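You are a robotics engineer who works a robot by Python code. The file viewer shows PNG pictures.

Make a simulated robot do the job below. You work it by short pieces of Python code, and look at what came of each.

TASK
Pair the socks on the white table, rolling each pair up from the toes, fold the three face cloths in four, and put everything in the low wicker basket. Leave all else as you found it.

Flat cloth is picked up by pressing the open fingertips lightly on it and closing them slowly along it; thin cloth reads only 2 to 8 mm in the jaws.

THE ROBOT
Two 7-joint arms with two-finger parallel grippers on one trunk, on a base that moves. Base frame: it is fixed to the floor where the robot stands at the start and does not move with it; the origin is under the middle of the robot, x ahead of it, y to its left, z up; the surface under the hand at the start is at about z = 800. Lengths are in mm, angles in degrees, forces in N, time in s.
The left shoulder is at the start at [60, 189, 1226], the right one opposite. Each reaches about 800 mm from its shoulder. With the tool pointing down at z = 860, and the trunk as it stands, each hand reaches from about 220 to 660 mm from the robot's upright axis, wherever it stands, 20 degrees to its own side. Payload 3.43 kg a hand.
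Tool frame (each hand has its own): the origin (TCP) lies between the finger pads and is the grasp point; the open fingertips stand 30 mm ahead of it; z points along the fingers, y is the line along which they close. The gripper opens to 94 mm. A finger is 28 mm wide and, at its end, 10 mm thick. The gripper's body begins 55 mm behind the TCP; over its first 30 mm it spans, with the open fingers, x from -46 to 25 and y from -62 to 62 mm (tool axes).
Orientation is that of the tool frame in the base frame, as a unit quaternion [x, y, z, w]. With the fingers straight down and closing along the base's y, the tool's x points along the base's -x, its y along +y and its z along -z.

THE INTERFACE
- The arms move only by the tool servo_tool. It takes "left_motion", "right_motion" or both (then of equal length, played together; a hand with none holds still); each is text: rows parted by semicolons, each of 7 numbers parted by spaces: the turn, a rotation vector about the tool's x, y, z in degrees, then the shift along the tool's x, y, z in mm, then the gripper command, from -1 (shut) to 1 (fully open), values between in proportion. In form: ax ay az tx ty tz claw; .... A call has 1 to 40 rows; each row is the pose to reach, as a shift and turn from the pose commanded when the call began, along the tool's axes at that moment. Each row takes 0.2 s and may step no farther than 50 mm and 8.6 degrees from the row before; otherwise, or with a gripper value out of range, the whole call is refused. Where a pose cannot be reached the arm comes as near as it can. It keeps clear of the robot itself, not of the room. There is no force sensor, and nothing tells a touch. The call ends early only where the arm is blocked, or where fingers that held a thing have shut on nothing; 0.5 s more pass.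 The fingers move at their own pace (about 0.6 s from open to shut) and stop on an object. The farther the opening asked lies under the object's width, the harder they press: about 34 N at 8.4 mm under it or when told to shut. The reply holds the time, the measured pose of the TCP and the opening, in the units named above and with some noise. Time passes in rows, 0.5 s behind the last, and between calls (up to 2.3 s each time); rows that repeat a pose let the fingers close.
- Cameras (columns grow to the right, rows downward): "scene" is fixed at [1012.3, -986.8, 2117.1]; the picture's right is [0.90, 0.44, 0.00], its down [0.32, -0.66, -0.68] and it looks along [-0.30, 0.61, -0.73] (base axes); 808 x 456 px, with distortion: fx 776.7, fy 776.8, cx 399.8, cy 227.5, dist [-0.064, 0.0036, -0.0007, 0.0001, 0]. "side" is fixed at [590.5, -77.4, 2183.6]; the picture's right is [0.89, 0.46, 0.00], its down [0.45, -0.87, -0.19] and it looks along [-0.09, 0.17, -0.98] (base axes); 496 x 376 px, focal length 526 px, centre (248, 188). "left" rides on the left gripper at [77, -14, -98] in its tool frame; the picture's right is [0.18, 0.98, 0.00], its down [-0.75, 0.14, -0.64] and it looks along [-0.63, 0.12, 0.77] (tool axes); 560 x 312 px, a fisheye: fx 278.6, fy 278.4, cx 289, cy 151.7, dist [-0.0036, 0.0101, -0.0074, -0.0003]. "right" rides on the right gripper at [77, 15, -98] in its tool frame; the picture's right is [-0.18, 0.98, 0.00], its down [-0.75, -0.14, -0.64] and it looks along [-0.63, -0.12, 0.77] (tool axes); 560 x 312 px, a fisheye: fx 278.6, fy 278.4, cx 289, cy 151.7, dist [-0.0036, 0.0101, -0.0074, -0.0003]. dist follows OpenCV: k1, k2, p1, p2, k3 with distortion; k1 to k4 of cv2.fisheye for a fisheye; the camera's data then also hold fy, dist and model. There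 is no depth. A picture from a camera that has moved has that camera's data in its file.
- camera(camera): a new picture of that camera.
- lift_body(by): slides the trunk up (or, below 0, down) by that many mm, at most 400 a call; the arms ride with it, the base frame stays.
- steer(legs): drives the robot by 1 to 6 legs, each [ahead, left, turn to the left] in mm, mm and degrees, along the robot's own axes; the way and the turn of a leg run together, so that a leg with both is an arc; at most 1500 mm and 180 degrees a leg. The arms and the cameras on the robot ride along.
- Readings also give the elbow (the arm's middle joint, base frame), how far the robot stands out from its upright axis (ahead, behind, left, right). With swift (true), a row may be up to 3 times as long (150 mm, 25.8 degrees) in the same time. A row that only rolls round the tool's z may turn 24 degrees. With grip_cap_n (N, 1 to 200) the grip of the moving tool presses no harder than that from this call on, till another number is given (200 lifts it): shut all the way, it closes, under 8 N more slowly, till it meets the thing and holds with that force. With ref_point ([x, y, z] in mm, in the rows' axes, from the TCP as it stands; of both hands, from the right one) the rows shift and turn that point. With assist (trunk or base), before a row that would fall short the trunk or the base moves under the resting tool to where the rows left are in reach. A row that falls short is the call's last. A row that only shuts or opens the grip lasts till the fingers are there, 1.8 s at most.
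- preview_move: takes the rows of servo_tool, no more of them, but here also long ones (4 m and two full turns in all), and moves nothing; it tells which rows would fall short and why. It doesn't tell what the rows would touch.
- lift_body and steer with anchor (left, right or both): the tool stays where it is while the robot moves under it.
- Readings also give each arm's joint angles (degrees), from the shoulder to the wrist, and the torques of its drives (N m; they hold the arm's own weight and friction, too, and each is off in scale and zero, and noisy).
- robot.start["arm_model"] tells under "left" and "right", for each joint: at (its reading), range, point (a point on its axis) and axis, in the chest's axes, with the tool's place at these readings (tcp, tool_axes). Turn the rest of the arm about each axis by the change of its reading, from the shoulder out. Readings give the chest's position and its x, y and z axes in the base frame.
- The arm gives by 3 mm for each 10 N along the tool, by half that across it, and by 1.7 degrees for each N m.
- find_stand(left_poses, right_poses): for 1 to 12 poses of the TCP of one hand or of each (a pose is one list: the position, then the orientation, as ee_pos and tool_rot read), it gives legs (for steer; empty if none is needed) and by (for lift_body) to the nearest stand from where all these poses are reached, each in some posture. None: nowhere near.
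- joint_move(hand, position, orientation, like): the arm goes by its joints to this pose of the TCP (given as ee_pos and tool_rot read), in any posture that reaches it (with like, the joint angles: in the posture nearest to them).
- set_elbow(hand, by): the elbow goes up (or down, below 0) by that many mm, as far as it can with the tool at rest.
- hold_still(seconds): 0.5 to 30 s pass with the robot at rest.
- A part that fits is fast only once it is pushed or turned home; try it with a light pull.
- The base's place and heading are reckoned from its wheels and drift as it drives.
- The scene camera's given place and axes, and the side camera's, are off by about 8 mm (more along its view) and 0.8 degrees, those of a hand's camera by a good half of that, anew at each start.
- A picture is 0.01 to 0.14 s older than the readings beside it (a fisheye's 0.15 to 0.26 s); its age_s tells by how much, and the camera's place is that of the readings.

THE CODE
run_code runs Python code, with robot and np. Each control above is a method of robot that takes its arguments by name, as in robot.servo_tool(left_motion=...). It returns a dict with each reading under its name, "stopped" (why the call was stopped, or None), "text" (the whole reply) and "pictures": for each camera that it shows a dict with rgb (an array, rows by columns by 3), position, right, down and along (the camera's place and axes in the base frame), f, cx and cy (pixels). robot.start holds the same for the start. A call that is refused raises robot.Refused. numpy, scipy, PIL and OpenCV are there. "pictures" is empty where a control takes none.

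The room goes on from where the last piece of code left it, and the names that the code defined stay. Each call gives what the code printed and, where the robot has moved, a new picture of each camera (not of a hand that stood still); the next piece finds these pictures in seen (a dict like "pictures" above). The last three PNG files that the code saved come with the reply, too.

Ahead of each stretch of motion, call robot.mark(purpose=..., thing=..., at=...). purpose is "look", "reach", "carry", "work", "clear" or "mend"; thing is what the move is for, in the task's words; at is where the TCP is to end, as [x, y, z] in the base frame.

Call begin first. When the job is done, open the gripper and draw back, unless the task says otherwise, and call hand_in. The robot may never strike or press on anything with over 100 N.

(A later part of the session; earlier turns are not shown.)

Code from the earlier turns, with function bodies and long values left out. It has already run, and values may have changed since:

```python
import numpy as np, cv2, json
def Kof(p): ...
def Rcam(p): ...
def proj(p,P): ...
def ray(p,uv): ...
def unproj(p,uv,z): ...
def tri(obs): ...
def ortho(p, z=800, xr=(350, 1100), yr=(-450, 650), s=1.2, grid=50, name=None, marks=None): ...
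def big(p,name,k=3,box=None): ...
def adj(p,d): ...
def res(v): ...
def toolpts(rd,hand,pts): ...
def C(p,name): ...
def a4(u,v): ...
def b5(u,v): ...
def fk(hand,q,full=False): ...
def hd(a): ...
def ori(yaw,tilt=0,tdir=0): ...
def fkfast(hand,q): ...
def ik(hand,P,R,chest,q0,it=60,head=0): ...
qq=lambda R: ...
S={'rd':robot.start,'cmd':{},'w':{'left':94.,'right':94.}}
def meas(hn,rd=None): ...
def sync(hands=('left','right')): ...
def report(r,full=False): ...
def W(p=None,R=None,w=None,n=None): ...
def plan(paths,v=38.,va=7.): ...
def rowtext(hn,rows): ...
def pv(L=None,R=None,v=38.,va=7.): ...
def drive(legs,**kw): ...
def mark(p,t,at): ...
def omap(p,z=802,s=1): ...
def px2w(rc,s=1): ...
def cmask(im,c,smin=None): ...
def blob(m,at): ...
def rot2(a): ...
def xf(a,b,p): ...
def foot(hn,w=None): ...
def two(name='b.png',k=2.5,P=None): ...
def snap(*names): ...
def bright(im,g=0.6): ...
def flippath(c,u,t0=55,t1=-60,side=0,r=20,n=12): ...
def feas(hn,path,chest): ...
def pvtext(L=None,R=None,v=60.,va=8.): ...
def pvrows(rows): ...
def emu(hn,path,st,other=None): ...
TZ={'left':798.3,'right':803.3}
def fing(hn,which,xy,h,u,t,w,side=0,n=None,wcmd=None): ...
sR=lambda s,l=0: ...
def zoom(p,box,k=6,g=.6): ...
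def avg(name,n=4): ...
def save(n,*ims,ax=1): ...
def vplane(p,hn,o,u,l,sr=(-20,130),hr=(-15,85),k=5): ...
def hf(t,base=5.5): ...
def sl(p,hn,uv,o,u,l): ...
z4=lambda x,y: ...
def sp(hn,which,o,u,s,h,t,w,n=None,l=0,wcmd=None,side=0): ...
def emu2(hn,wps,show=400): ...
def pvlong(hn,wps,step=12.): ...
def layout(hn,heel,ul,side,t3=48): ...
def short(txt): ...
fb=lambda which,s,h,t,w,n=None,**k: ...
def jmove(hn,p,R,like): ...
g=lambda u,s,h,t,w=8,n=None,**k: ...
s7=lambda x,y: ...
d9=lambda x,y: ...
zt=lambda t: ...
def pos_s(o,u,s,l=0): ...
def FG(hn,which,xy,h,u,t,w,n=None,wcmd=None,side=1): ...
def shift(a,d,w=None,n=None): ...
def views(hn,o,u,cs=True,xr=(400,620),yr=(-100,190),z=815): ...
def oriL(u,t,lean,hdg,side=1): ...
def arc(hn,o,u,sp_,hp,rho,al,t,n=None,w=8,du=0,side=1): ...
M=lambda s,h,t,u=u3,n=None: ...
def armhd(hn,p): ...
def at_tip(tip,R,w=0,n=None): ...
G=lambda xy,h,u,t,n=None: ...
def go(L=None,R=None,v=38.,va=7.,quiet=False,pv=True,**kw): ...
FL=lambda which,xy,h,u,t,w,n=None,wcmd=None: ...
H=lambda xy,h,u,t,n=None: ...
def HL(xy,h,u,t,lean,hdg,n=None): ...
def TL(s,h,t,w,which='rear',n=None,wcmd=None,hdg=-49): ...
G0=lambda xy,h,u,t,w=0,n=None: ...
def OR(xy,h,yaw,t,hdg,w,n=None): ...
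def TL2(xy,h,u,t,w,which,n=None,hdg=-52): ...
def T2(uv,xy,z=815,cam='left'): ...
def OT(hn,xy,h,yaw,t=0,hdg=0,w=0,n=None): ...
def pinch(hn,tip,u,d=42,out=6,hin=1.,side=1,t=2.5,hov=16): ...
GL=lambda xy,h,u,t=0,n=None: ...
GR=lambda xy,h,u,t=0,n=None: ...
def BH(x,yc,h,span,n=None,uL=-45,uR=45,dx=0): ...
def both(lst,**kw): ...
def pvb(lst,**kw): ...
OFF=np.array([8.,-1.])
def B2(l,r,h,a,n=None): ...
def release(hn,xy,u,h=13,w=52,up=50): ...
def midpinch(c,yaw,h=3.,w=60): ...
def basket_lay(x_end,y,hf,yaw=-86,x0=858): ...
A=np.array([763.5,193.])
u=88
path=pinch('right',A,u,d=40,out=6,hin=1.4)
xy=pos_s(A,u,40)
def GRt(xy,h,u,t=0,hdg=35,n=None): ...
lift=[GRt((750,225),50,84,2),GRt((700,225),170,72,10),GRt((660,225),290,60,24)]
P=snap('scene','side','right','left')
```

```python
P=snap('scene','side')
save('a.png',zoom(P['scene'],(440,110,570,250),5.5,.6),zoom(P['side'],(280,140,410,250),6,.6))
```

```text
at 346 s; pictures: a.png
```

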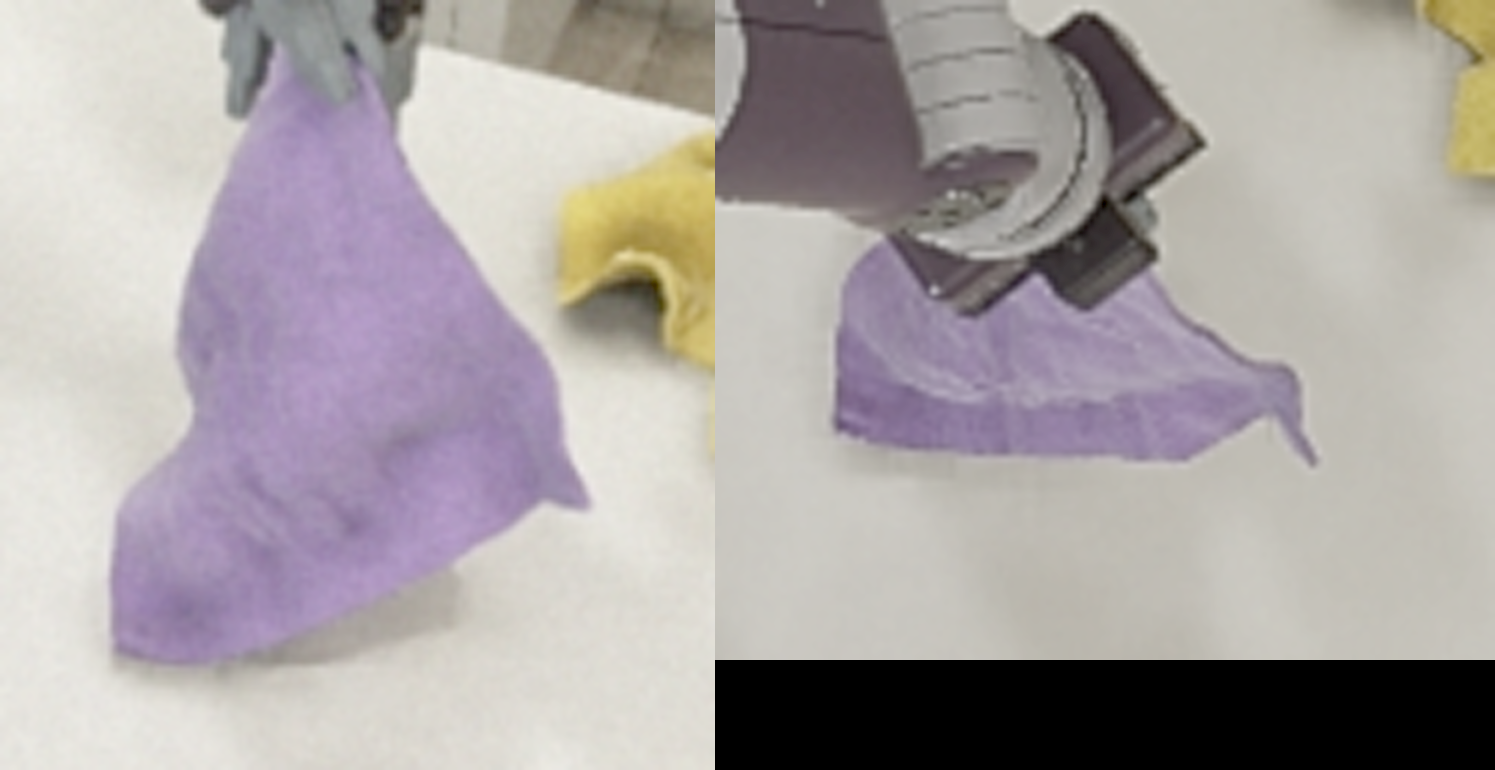

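```python
sc=C(P['scene'],'scene'); sd=C(P['side'],'side')
f1=lambda x,y:(440+x/5.5-.5,110+y/5.5-.5); f2=lambda x,y:(280+(x-715)/6-.5,140+y/6-.5)
print('C',tri([(sc,f1(114,655)),(sd,f2(836,432))]))
print('D',tri([(sc,f1(591,508)),(sd,f2(1318,466))]))
print('mid',tri([(sc,f1(450,565)),(sd,f2(1190,460))]))
```

```text
C (array([604.4, 165.6, 800. ]), [0.0, 0.0])
D (array([779.5, 218.3, 919.5]), [0.3, 0.3])
mid (array([734.4, 204.7, 879.2]), [3.7, 3.7])
at 346 s; pictures: none, as the robot has not moved
```

```python
lay=[GRt((715,265),312,48,30),GRt((770,300),312,40,34),GRt((715,262),288,38,30),GRt((650,215),240,38,20),GRt((590,172),150,38,8),GRt((550,143),75,38,0,n=3),GRt((530,128),28,38,0,n=3)]
print(pvtext(R=lay))
mark('work','purple face cloth',lay[-1]['p'])
r=go(R=lay,v=40)
P=snap('scene','side','right','left')
k=dict(xr=(440,900),yr=(30,500),s=1.7)
save('a.png',bright(ortho(C(P['side'],'side'),z=803,**k),.6),bright(ortho(C(P['scene'],'scene'),z=803,**k),.6))
save('b.png',zoom(P['left'],(0,0,560,312),1.5,.6),zoom(P['right'],(0,0,560,312),1.5,.6))
```

```text
(17 rows) every row is in reach
t 351.4 stopped: None base [234.3, 128.5, -0.3] chest z 1212.1
  left [590.6 410.8 927.5] dev [ 0.6  0.8 -0.8] 0.3 w 52.5 q [17, 28, 34, 109, 1, 9, -118] tq [-1.26, -12.25, -7.26, -1.57]
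  right [530.1 127.9 860.7] dev [ 0.1 -0.1 -0.6] 0.2 w 3.8 q [-38, 48, 23, 112, 1, -3, 88] tq [0.86, -12.18, -5.35, -1.21]
at 352 s; pictures: scene, right, side, a.png, b.png
```

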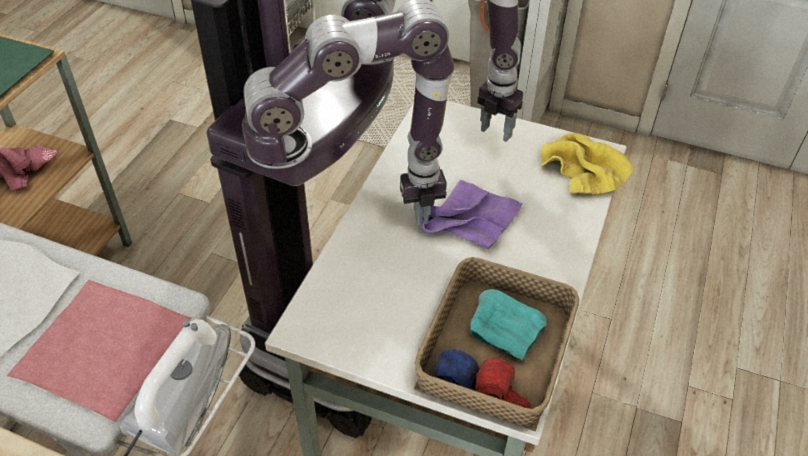

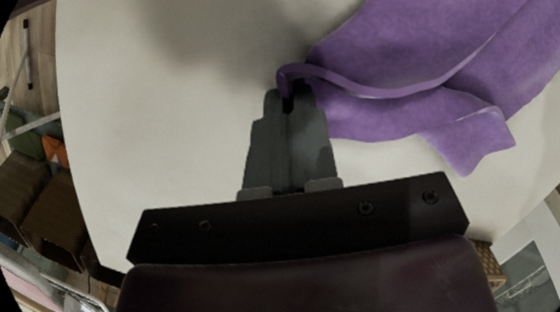

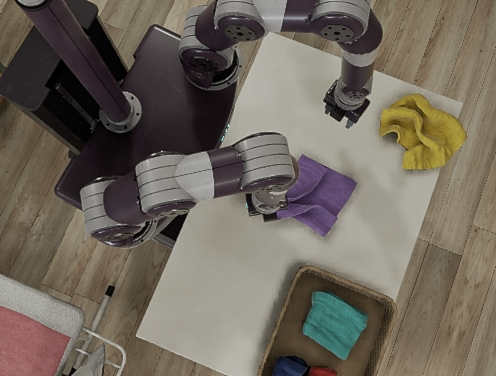

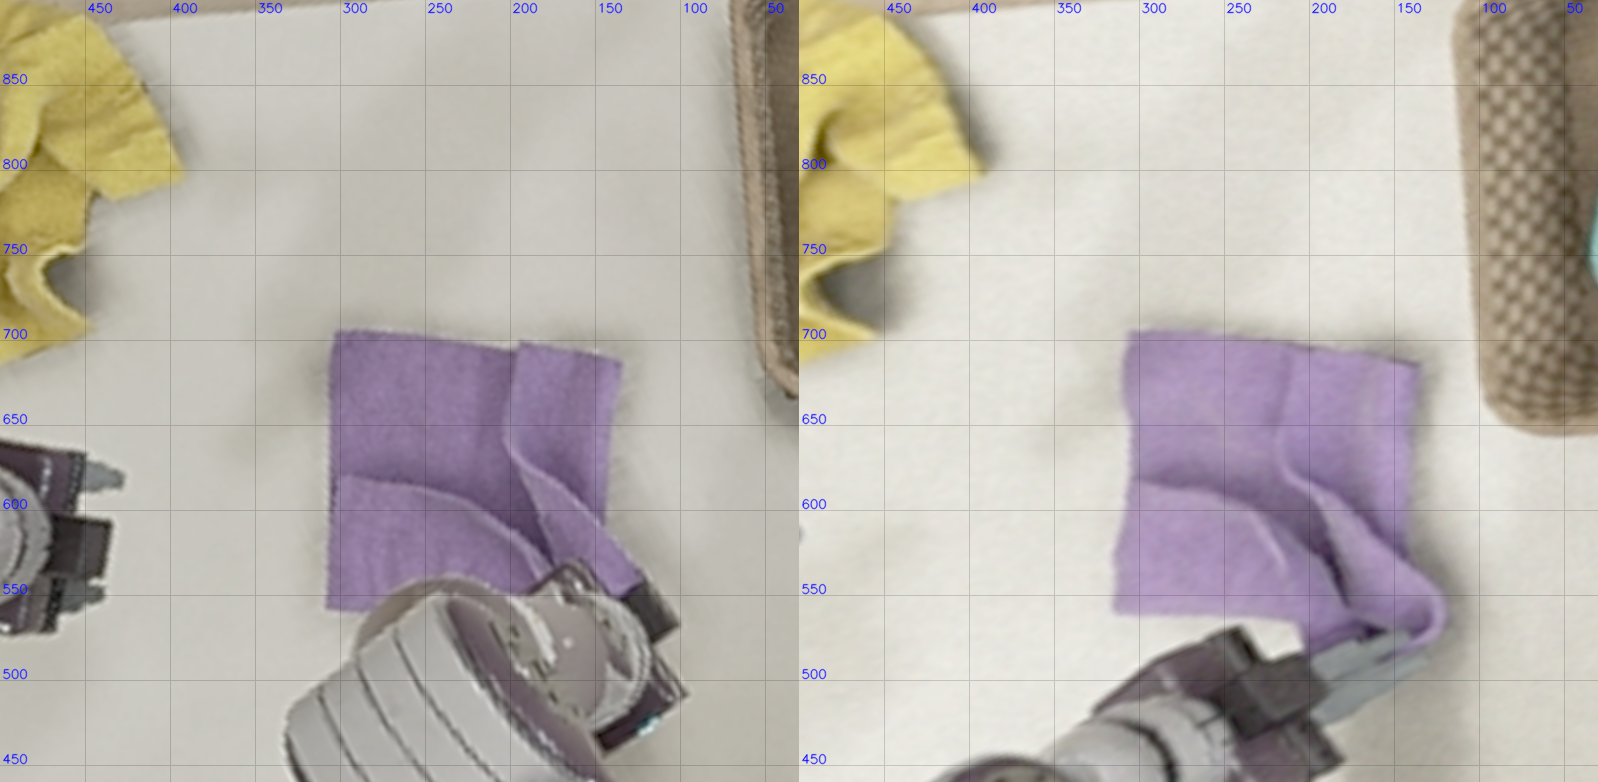

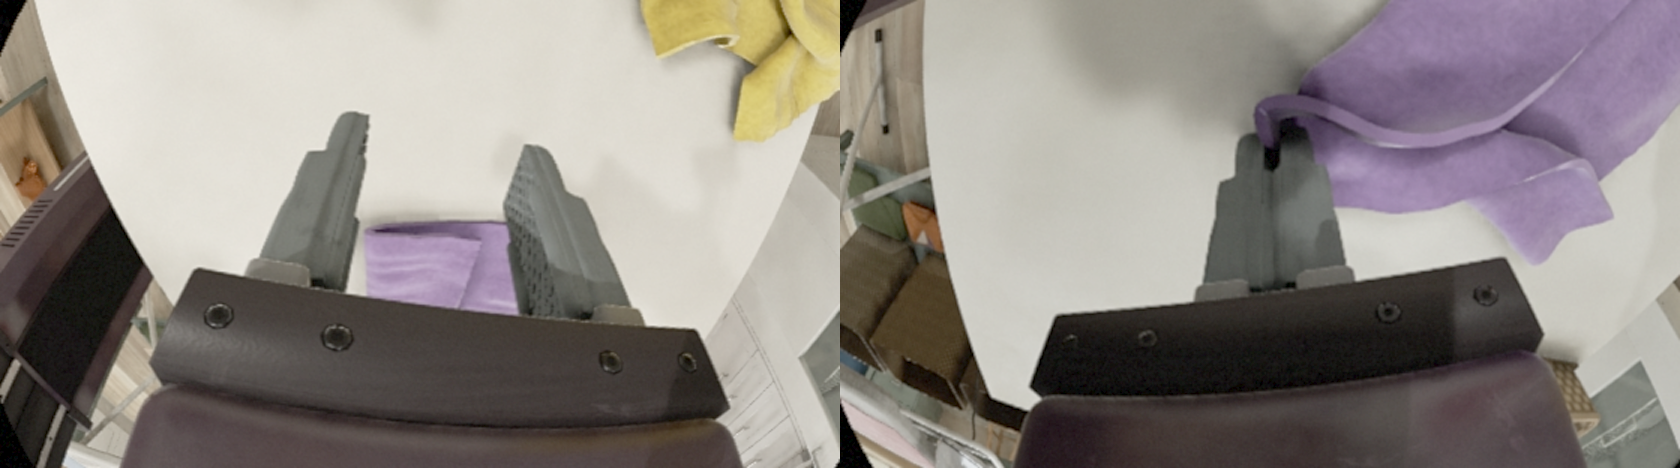

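```python
Rp=[GRt((515,108),24,42,0,n=3),GRt((500,88),22,45,0,n=3)]
Lp=[FG('left','mid',(615,340),75,-10,0,25,n=3),FG('left','mid',(632,280),48,-10,0,6,n=3)]
print(pvtext(L=Lp,R=Rp))
mark('reach','purple face cloth',Lp[-1]['p'])
r=go(L=Lp,R=Rp)
P=snap('scene','side','right','left')
k=dict(xr=(440,760),yr=(40,380),s=2.3)
save('a.png',bright(ortho(C(P['side'],'side'),z=803,**k),.6),bright(ortho(C(P['scene'],'scene'),z=803,**k),.6))
save('b.png',zoom(P['left'],(0,0,560,312),1.5,.6),zoom(P['right'],(0,0,560,312),1.5,.6))
save('c.png',bright(ortho(P['left'],z=803,marks=foot('left'),**k),.6),zoom(P['scene'],(400,150,540,260),5.5,.6))
```

```text
(6 rows) every row is in reach
t 353.8 stopped: None base [234.3, 128.5, -0.3] chest z 1212.0
  left [632.7 279.7 875.9] dev [ 0.7 -0.3 -0.4] 0.2 w 19.1 q [-7, 40, 33, 98, 0, 9, -93] tq [-1.51, -13.53, -6.68, -1.42]
  right [500.7  87.8 855.5] dev [ 0.7 -0.2  0.2] 0.2 w 3.8 q [-35, 46, 28, 118, 0, -13, 80] tq [0.32, -11.0, -4.48, 0.19]
at 354 s; pictures: scene, right, left, side, a.png, b.png, c.png
```

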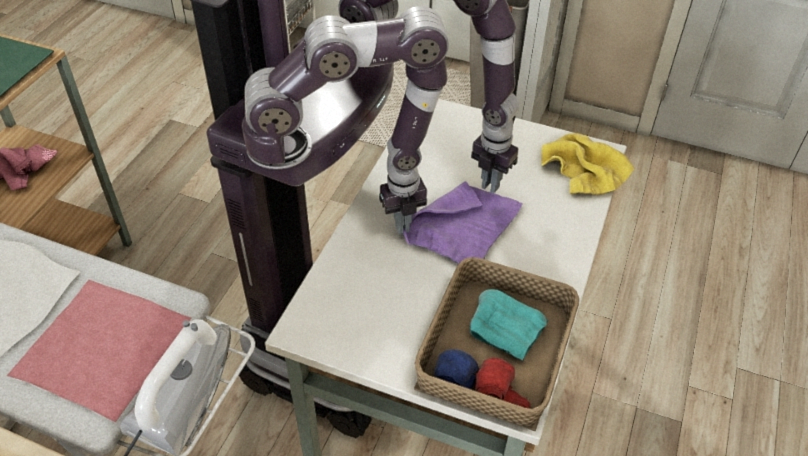

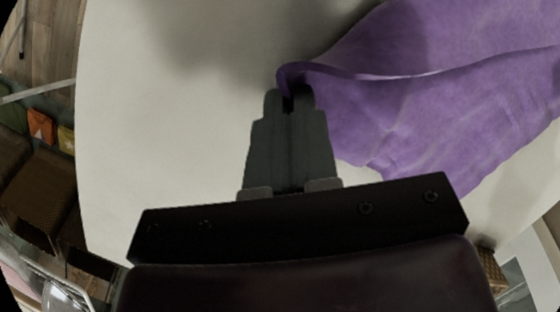

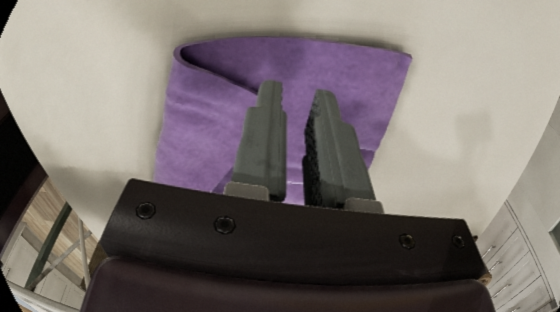

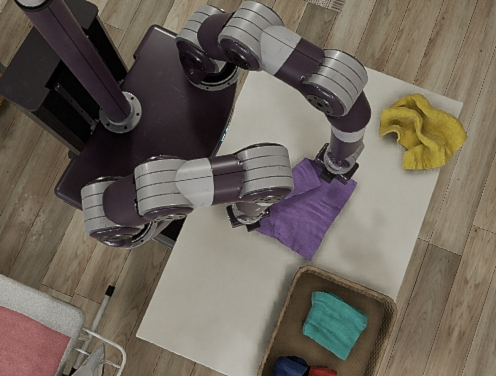

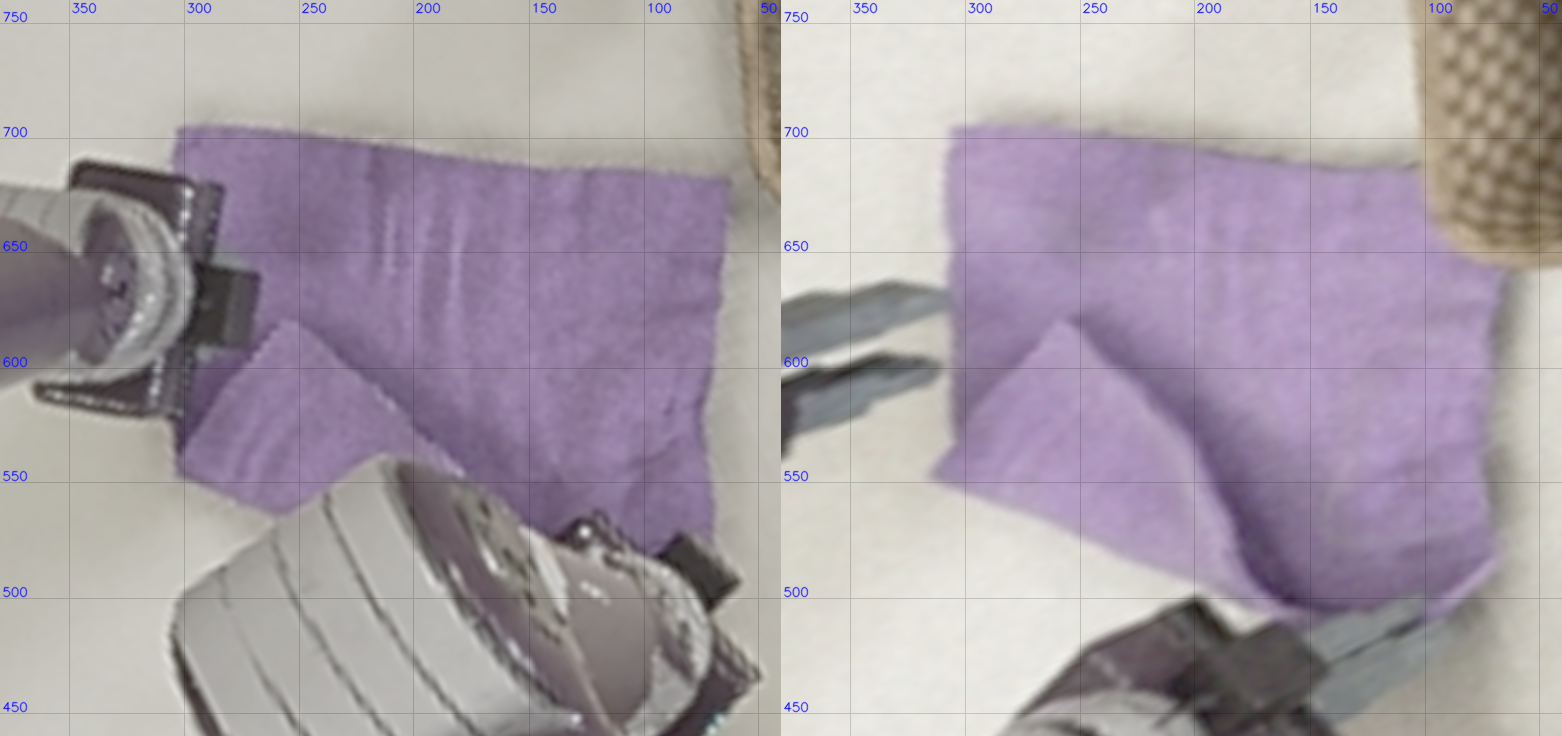

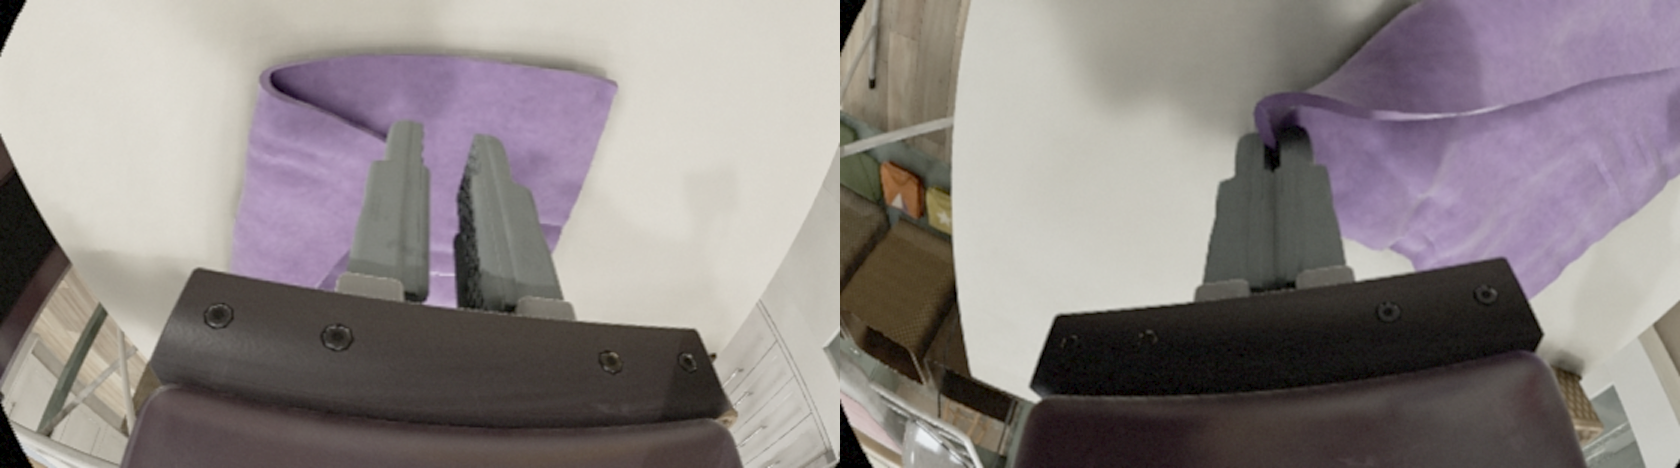

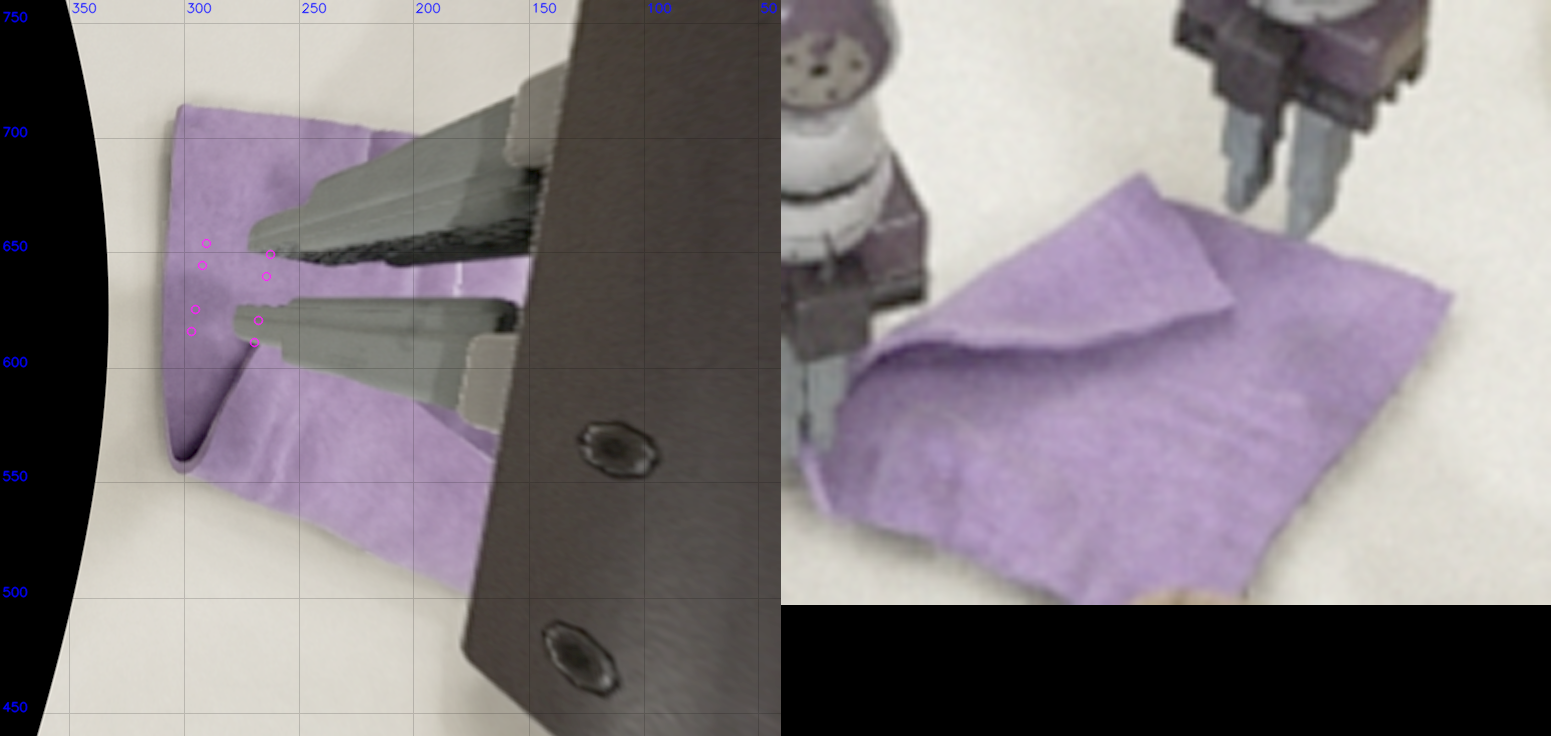

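```python
u=-22.5; tipB=np.array([622,255.]); f=pos_s(tipB,u,17)
Lp=[FG('left','front',f,20,u,-3,2,n=2,wcmd=0),FG('left','front',f,1.8,u,-3,2,n=2,wcmd=0),FG('left','front',f,1.8,u,-3,40,n=3),FG('left','front',f,1.8,u,-3,92,n=4),
    FG('left','front',pos_s(f,u,-15),12,u,-2,92,n=2),FG('left','front',pos_s(f,u,-75),22,u-8,0,80,n=3),FG('left','front',(500,290),38,-45,2.5,46,n=3)]
print(pvtext(L=Lp))
mark('work','purple face cloth',Lp[-1]['p'])
r=go(L=Lp)
P=snap('scene','side','right','left')
k=dict(xr=(420,740),yr=(40,380),s=2.3)
save('a.png',bright(ortho(P['left'],z=802,marks=foot('left'),**k),.6),bright(ortho(C(P['scene'],'scene'),z=803,**k),.6))
save('b.png',zoom(P['left'],(0,0,560,312),1.5,.6),zoom(P['right'],(0,0,560,312),1.5,.6))
```

```text
(19 rows) every row is in reach
t 358.9 stopped: None base [234.3, 128.5, -0.3] chest z 1212.2
  left [483.6 307.9 864.6] dev [ 0.8  0.7 -0.7] 0.2 w 64.1 q [-2, -2, 91, 93, -31, -3, -102] tq [-1.32, -6.43, -6.17, -0.55]
  right [500.8  87.9 855.5] dev [ 0.8 -0.1  0.2] 0.2 w 3.8 q [-35, 46, 28, 118, 0, -12, 80] tq [0.06, -11.43, -4.6, 0.39]
at 359 s; pictures: scene, left, side, a.png, b.png
```

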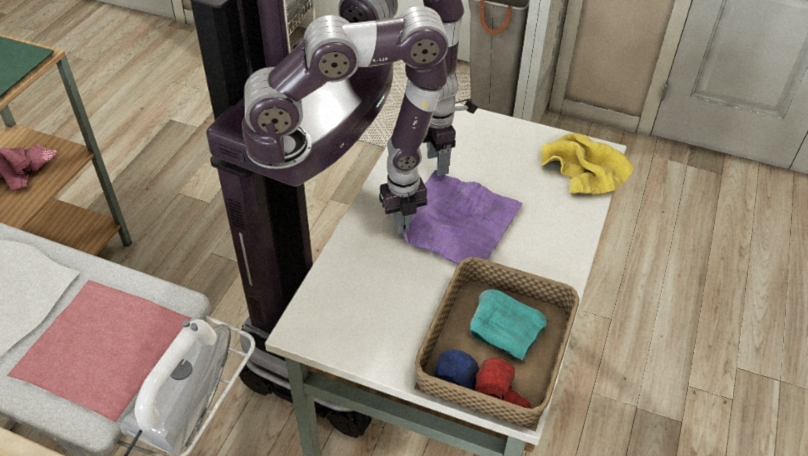

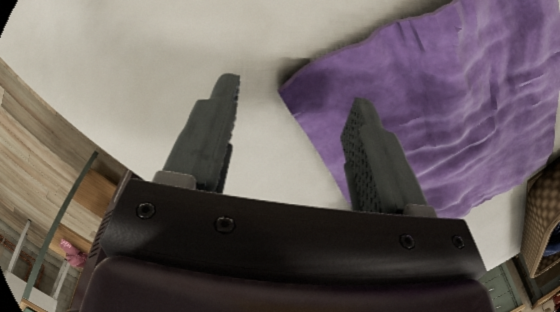

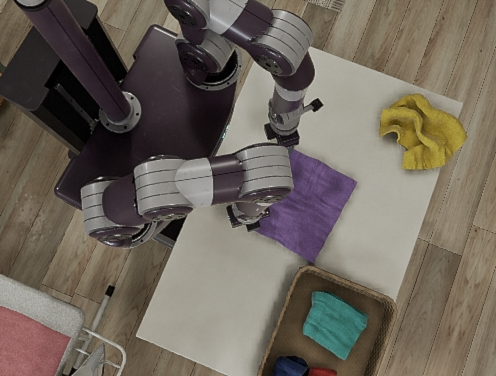

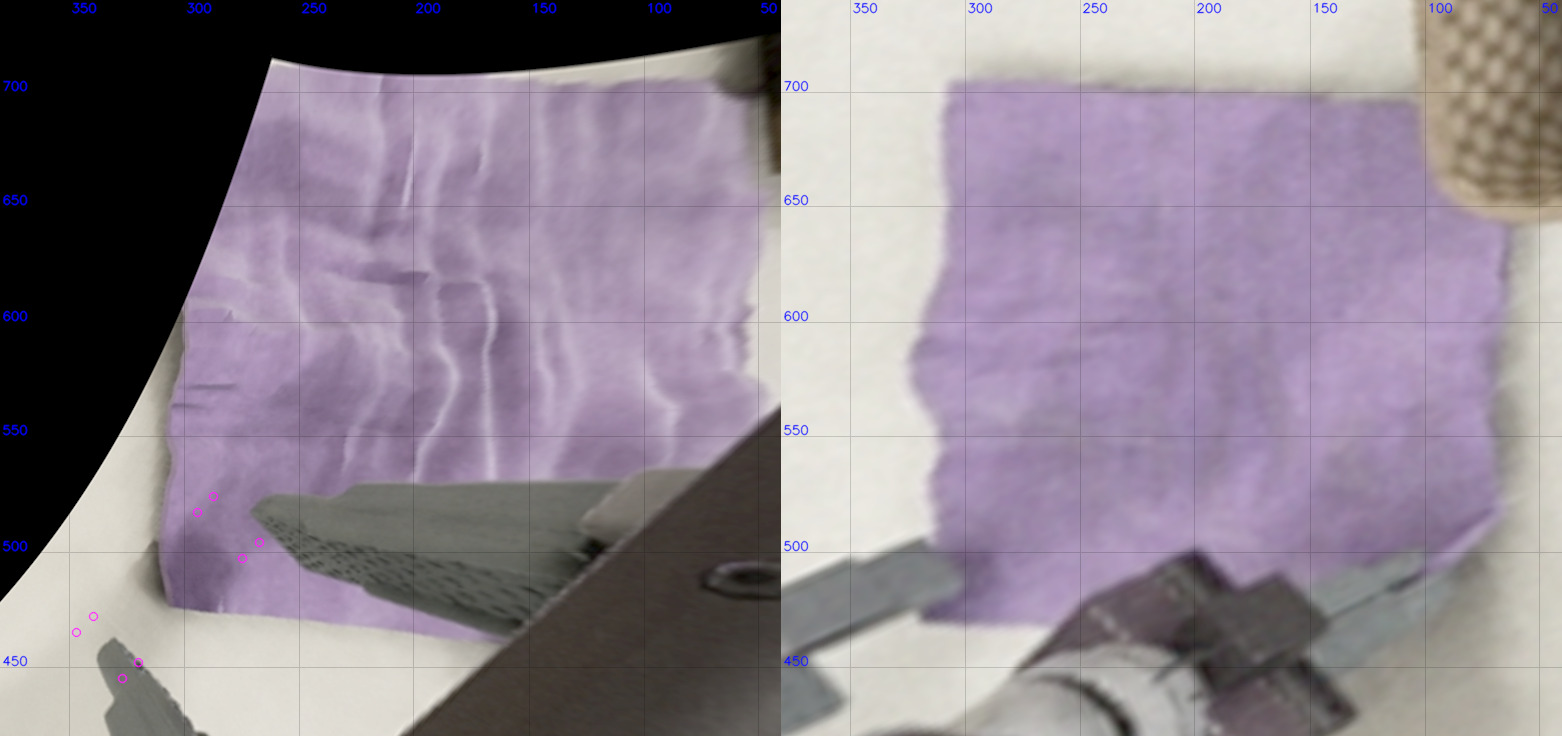

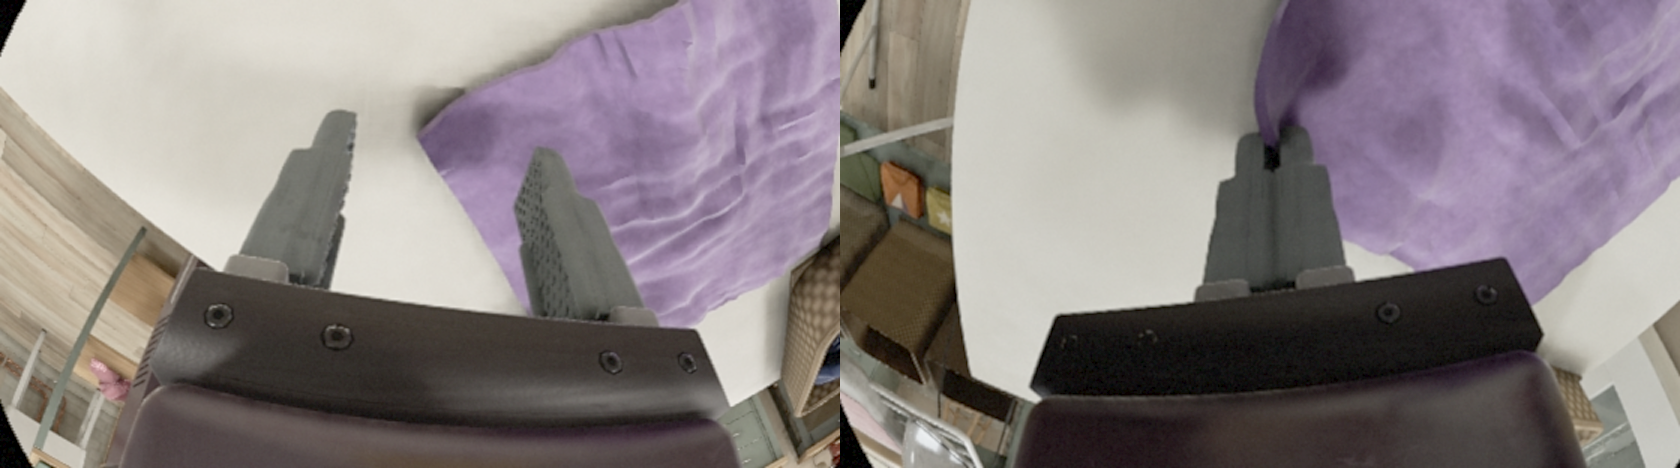

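```python
r=robot.camera(camera='left'); print(r['left_width'] if 'left_width' in r else r.keys()); S['rd']=r if 'left_width' in r else S['rd']
P=snap('scene','left')
k=dict(xr=(430,560),yr=(230,360),s=5.5,grid=10)
save('a.png',bright(ortho(P['left'],z=802,marks=foot('left'),**k),.6),bright(ortho(C(P['scene'],'scene'),z=802,**k),.6))
```

```text
dict_keys(['stopped', 'text', 'taken', 'pictures'])
at 360 s; pictures: a.png
```

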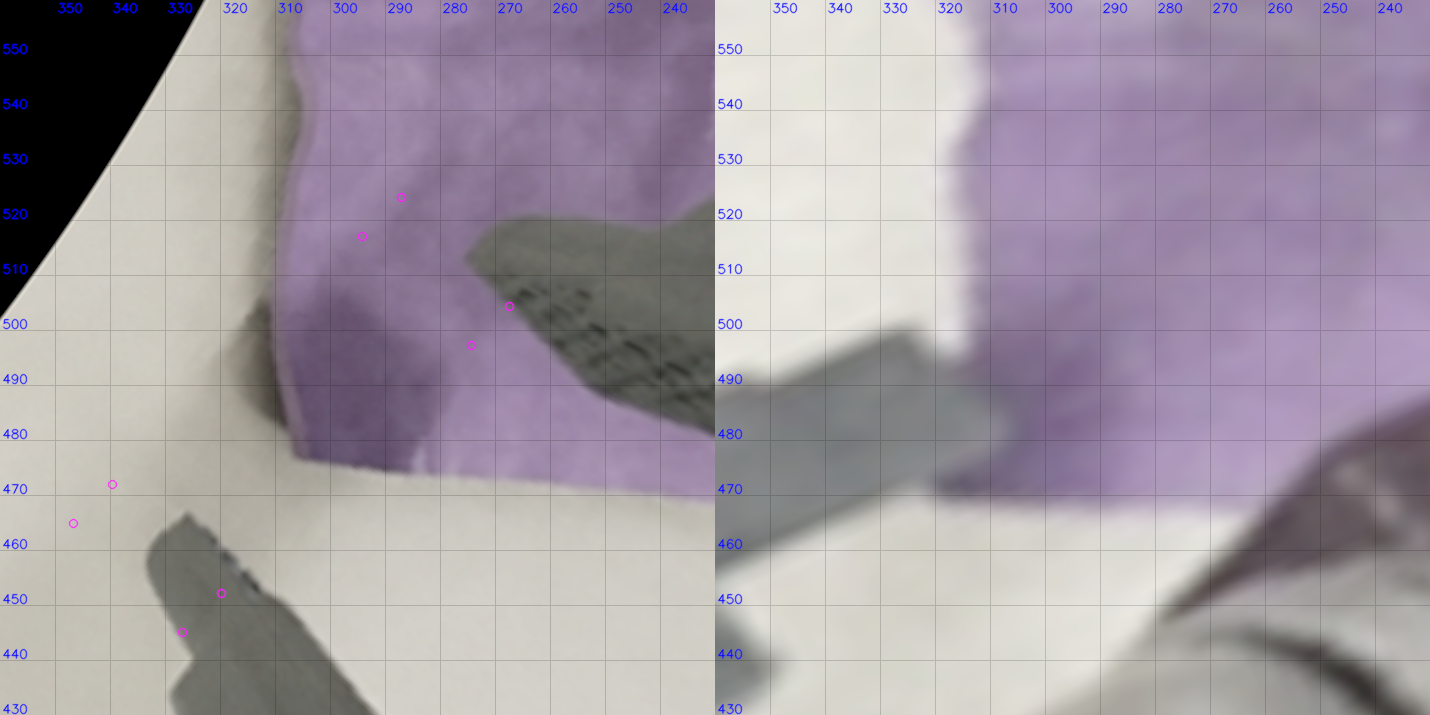

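```python
Bt=np.array([479,310.]); u=-46
path=pinch('left',Bt,u,d=40,out=7,hin=1.4)
mark('reach','purple face cloth',path[-1]['p'])
r=go(L=path,grip_cap_n=12)
P=snap('left','right')
save('b.png',zoom(P['left'],(130,0,470,200),2.4,.6),zoom(P['right'],(130,0,470,200),2.4,.6))
```

```text
t 363.7 stopped: None base [234.3, 128.5, -0.3] chest z 1212.5
  left [506.  283.5 831.4] dev [ 1.5 -0.1  2.6] 0.5 w 3.2 q [-8, 14, 85, 85, -14, -6, -113] tq [-1.61, -6.12, -3.62, 0.72]
  right [500.4  87.6 855.5] dev [ 0.4 -0.4  0.2] 0.2 w 3.8 q [-35, 46, 29, 118, 0, -12, 80] tq [0.47, -11.04, -4.6, 0.14]
at 364 s; pictures: scene, left, side, b.png
```

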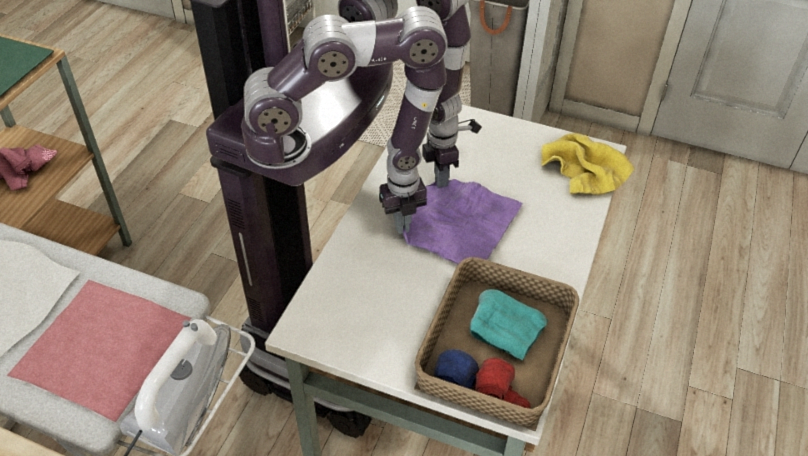

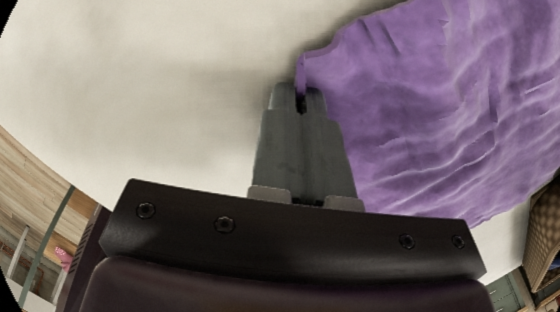

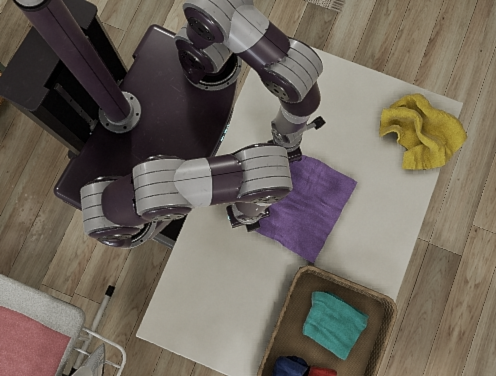

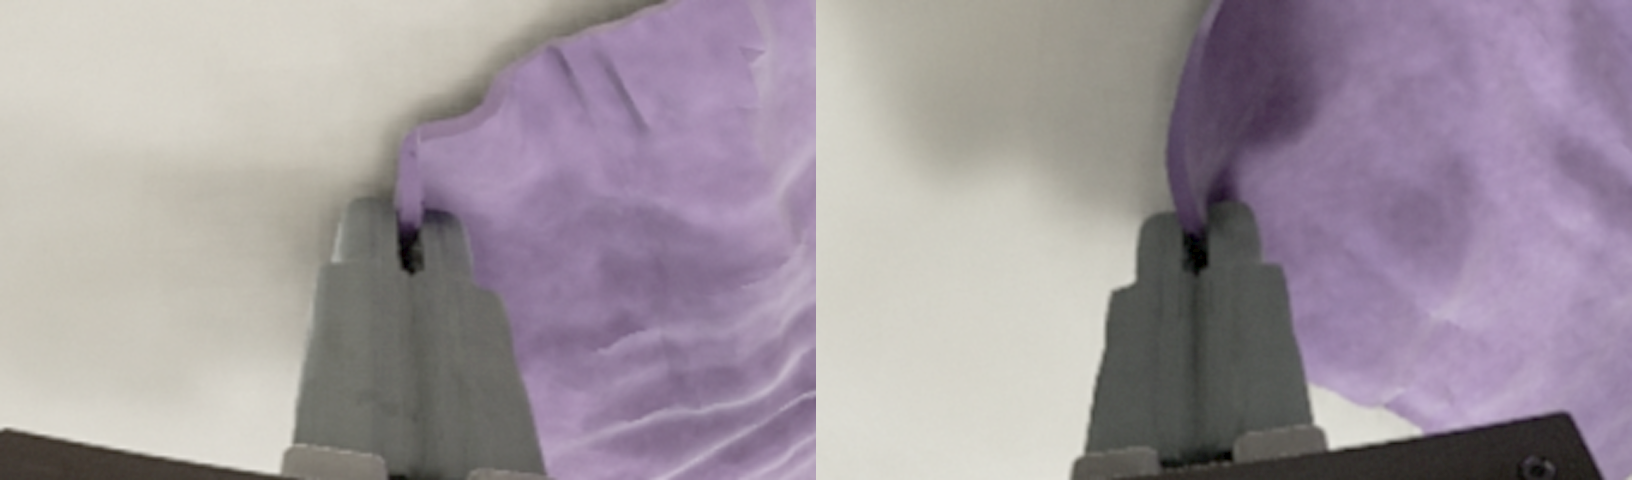

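```python
def FB(l,r,h,ul,ur,n=None): return GL(l,h,ul,n=n),GR(r,h,ur,n=n)
arc=[FB((512,280),(506,92),32,-43,43),FB((545,276),(540,94),70,-26,26),FB((595,274),(591,94),92,0,0),FB((640,274),(636,92),82,24,-24),FB((665,275),(661,90),60,40,-40)]
print(pvb(arc))
mark('work','purple face cloth',arc[-1][0]['p'])
r=both(arc,va=8)
P=snap('scene','side','right','left')
k=dict(xr=(520,780),yr=(20,360),s=2.3)
save('a.png',bright(ortho(C(P['side'],'side'),z=803,**k),.6),bright(ortho(C(P['scene'],'scene'),z=803,**k),.6))
save('b.png',zoom(P['left'],(0,0,560,312),1.5,.6),zoom(P['right'],(0,0,560,312),1.5,.6))
save('c.png',bright(ortho(P['left'],z=802,marks=foot('left'),**k),.6),bright(ortho(P['right'],z=806,marks=foot('right'),**k),.6))
```

```text
(13 rows) every row is in reach
t 367.0 stopped: None base [234.3, 128.5, -0.3] chest z 1213.0
  left [665.8 275.  888.1] dev [ 0.8  0.  -0.2] 0.3 w 3.5 q [-7, 41, 32, 91, 1, 15, -44] tq [-1.03, -13.73, -7.43, -2.07]
  right [661.5  89.6 893.3] dev [ 0.5 -0.4  0. ] 0.4 w 3.8 q [-22, 47, 22, 92, -1, 18, 153] tq [0.85, -13.27, -7.86, -3.02]
at 367 s; pictures: scene, right, left, side, a.png, b.png, c.png
```

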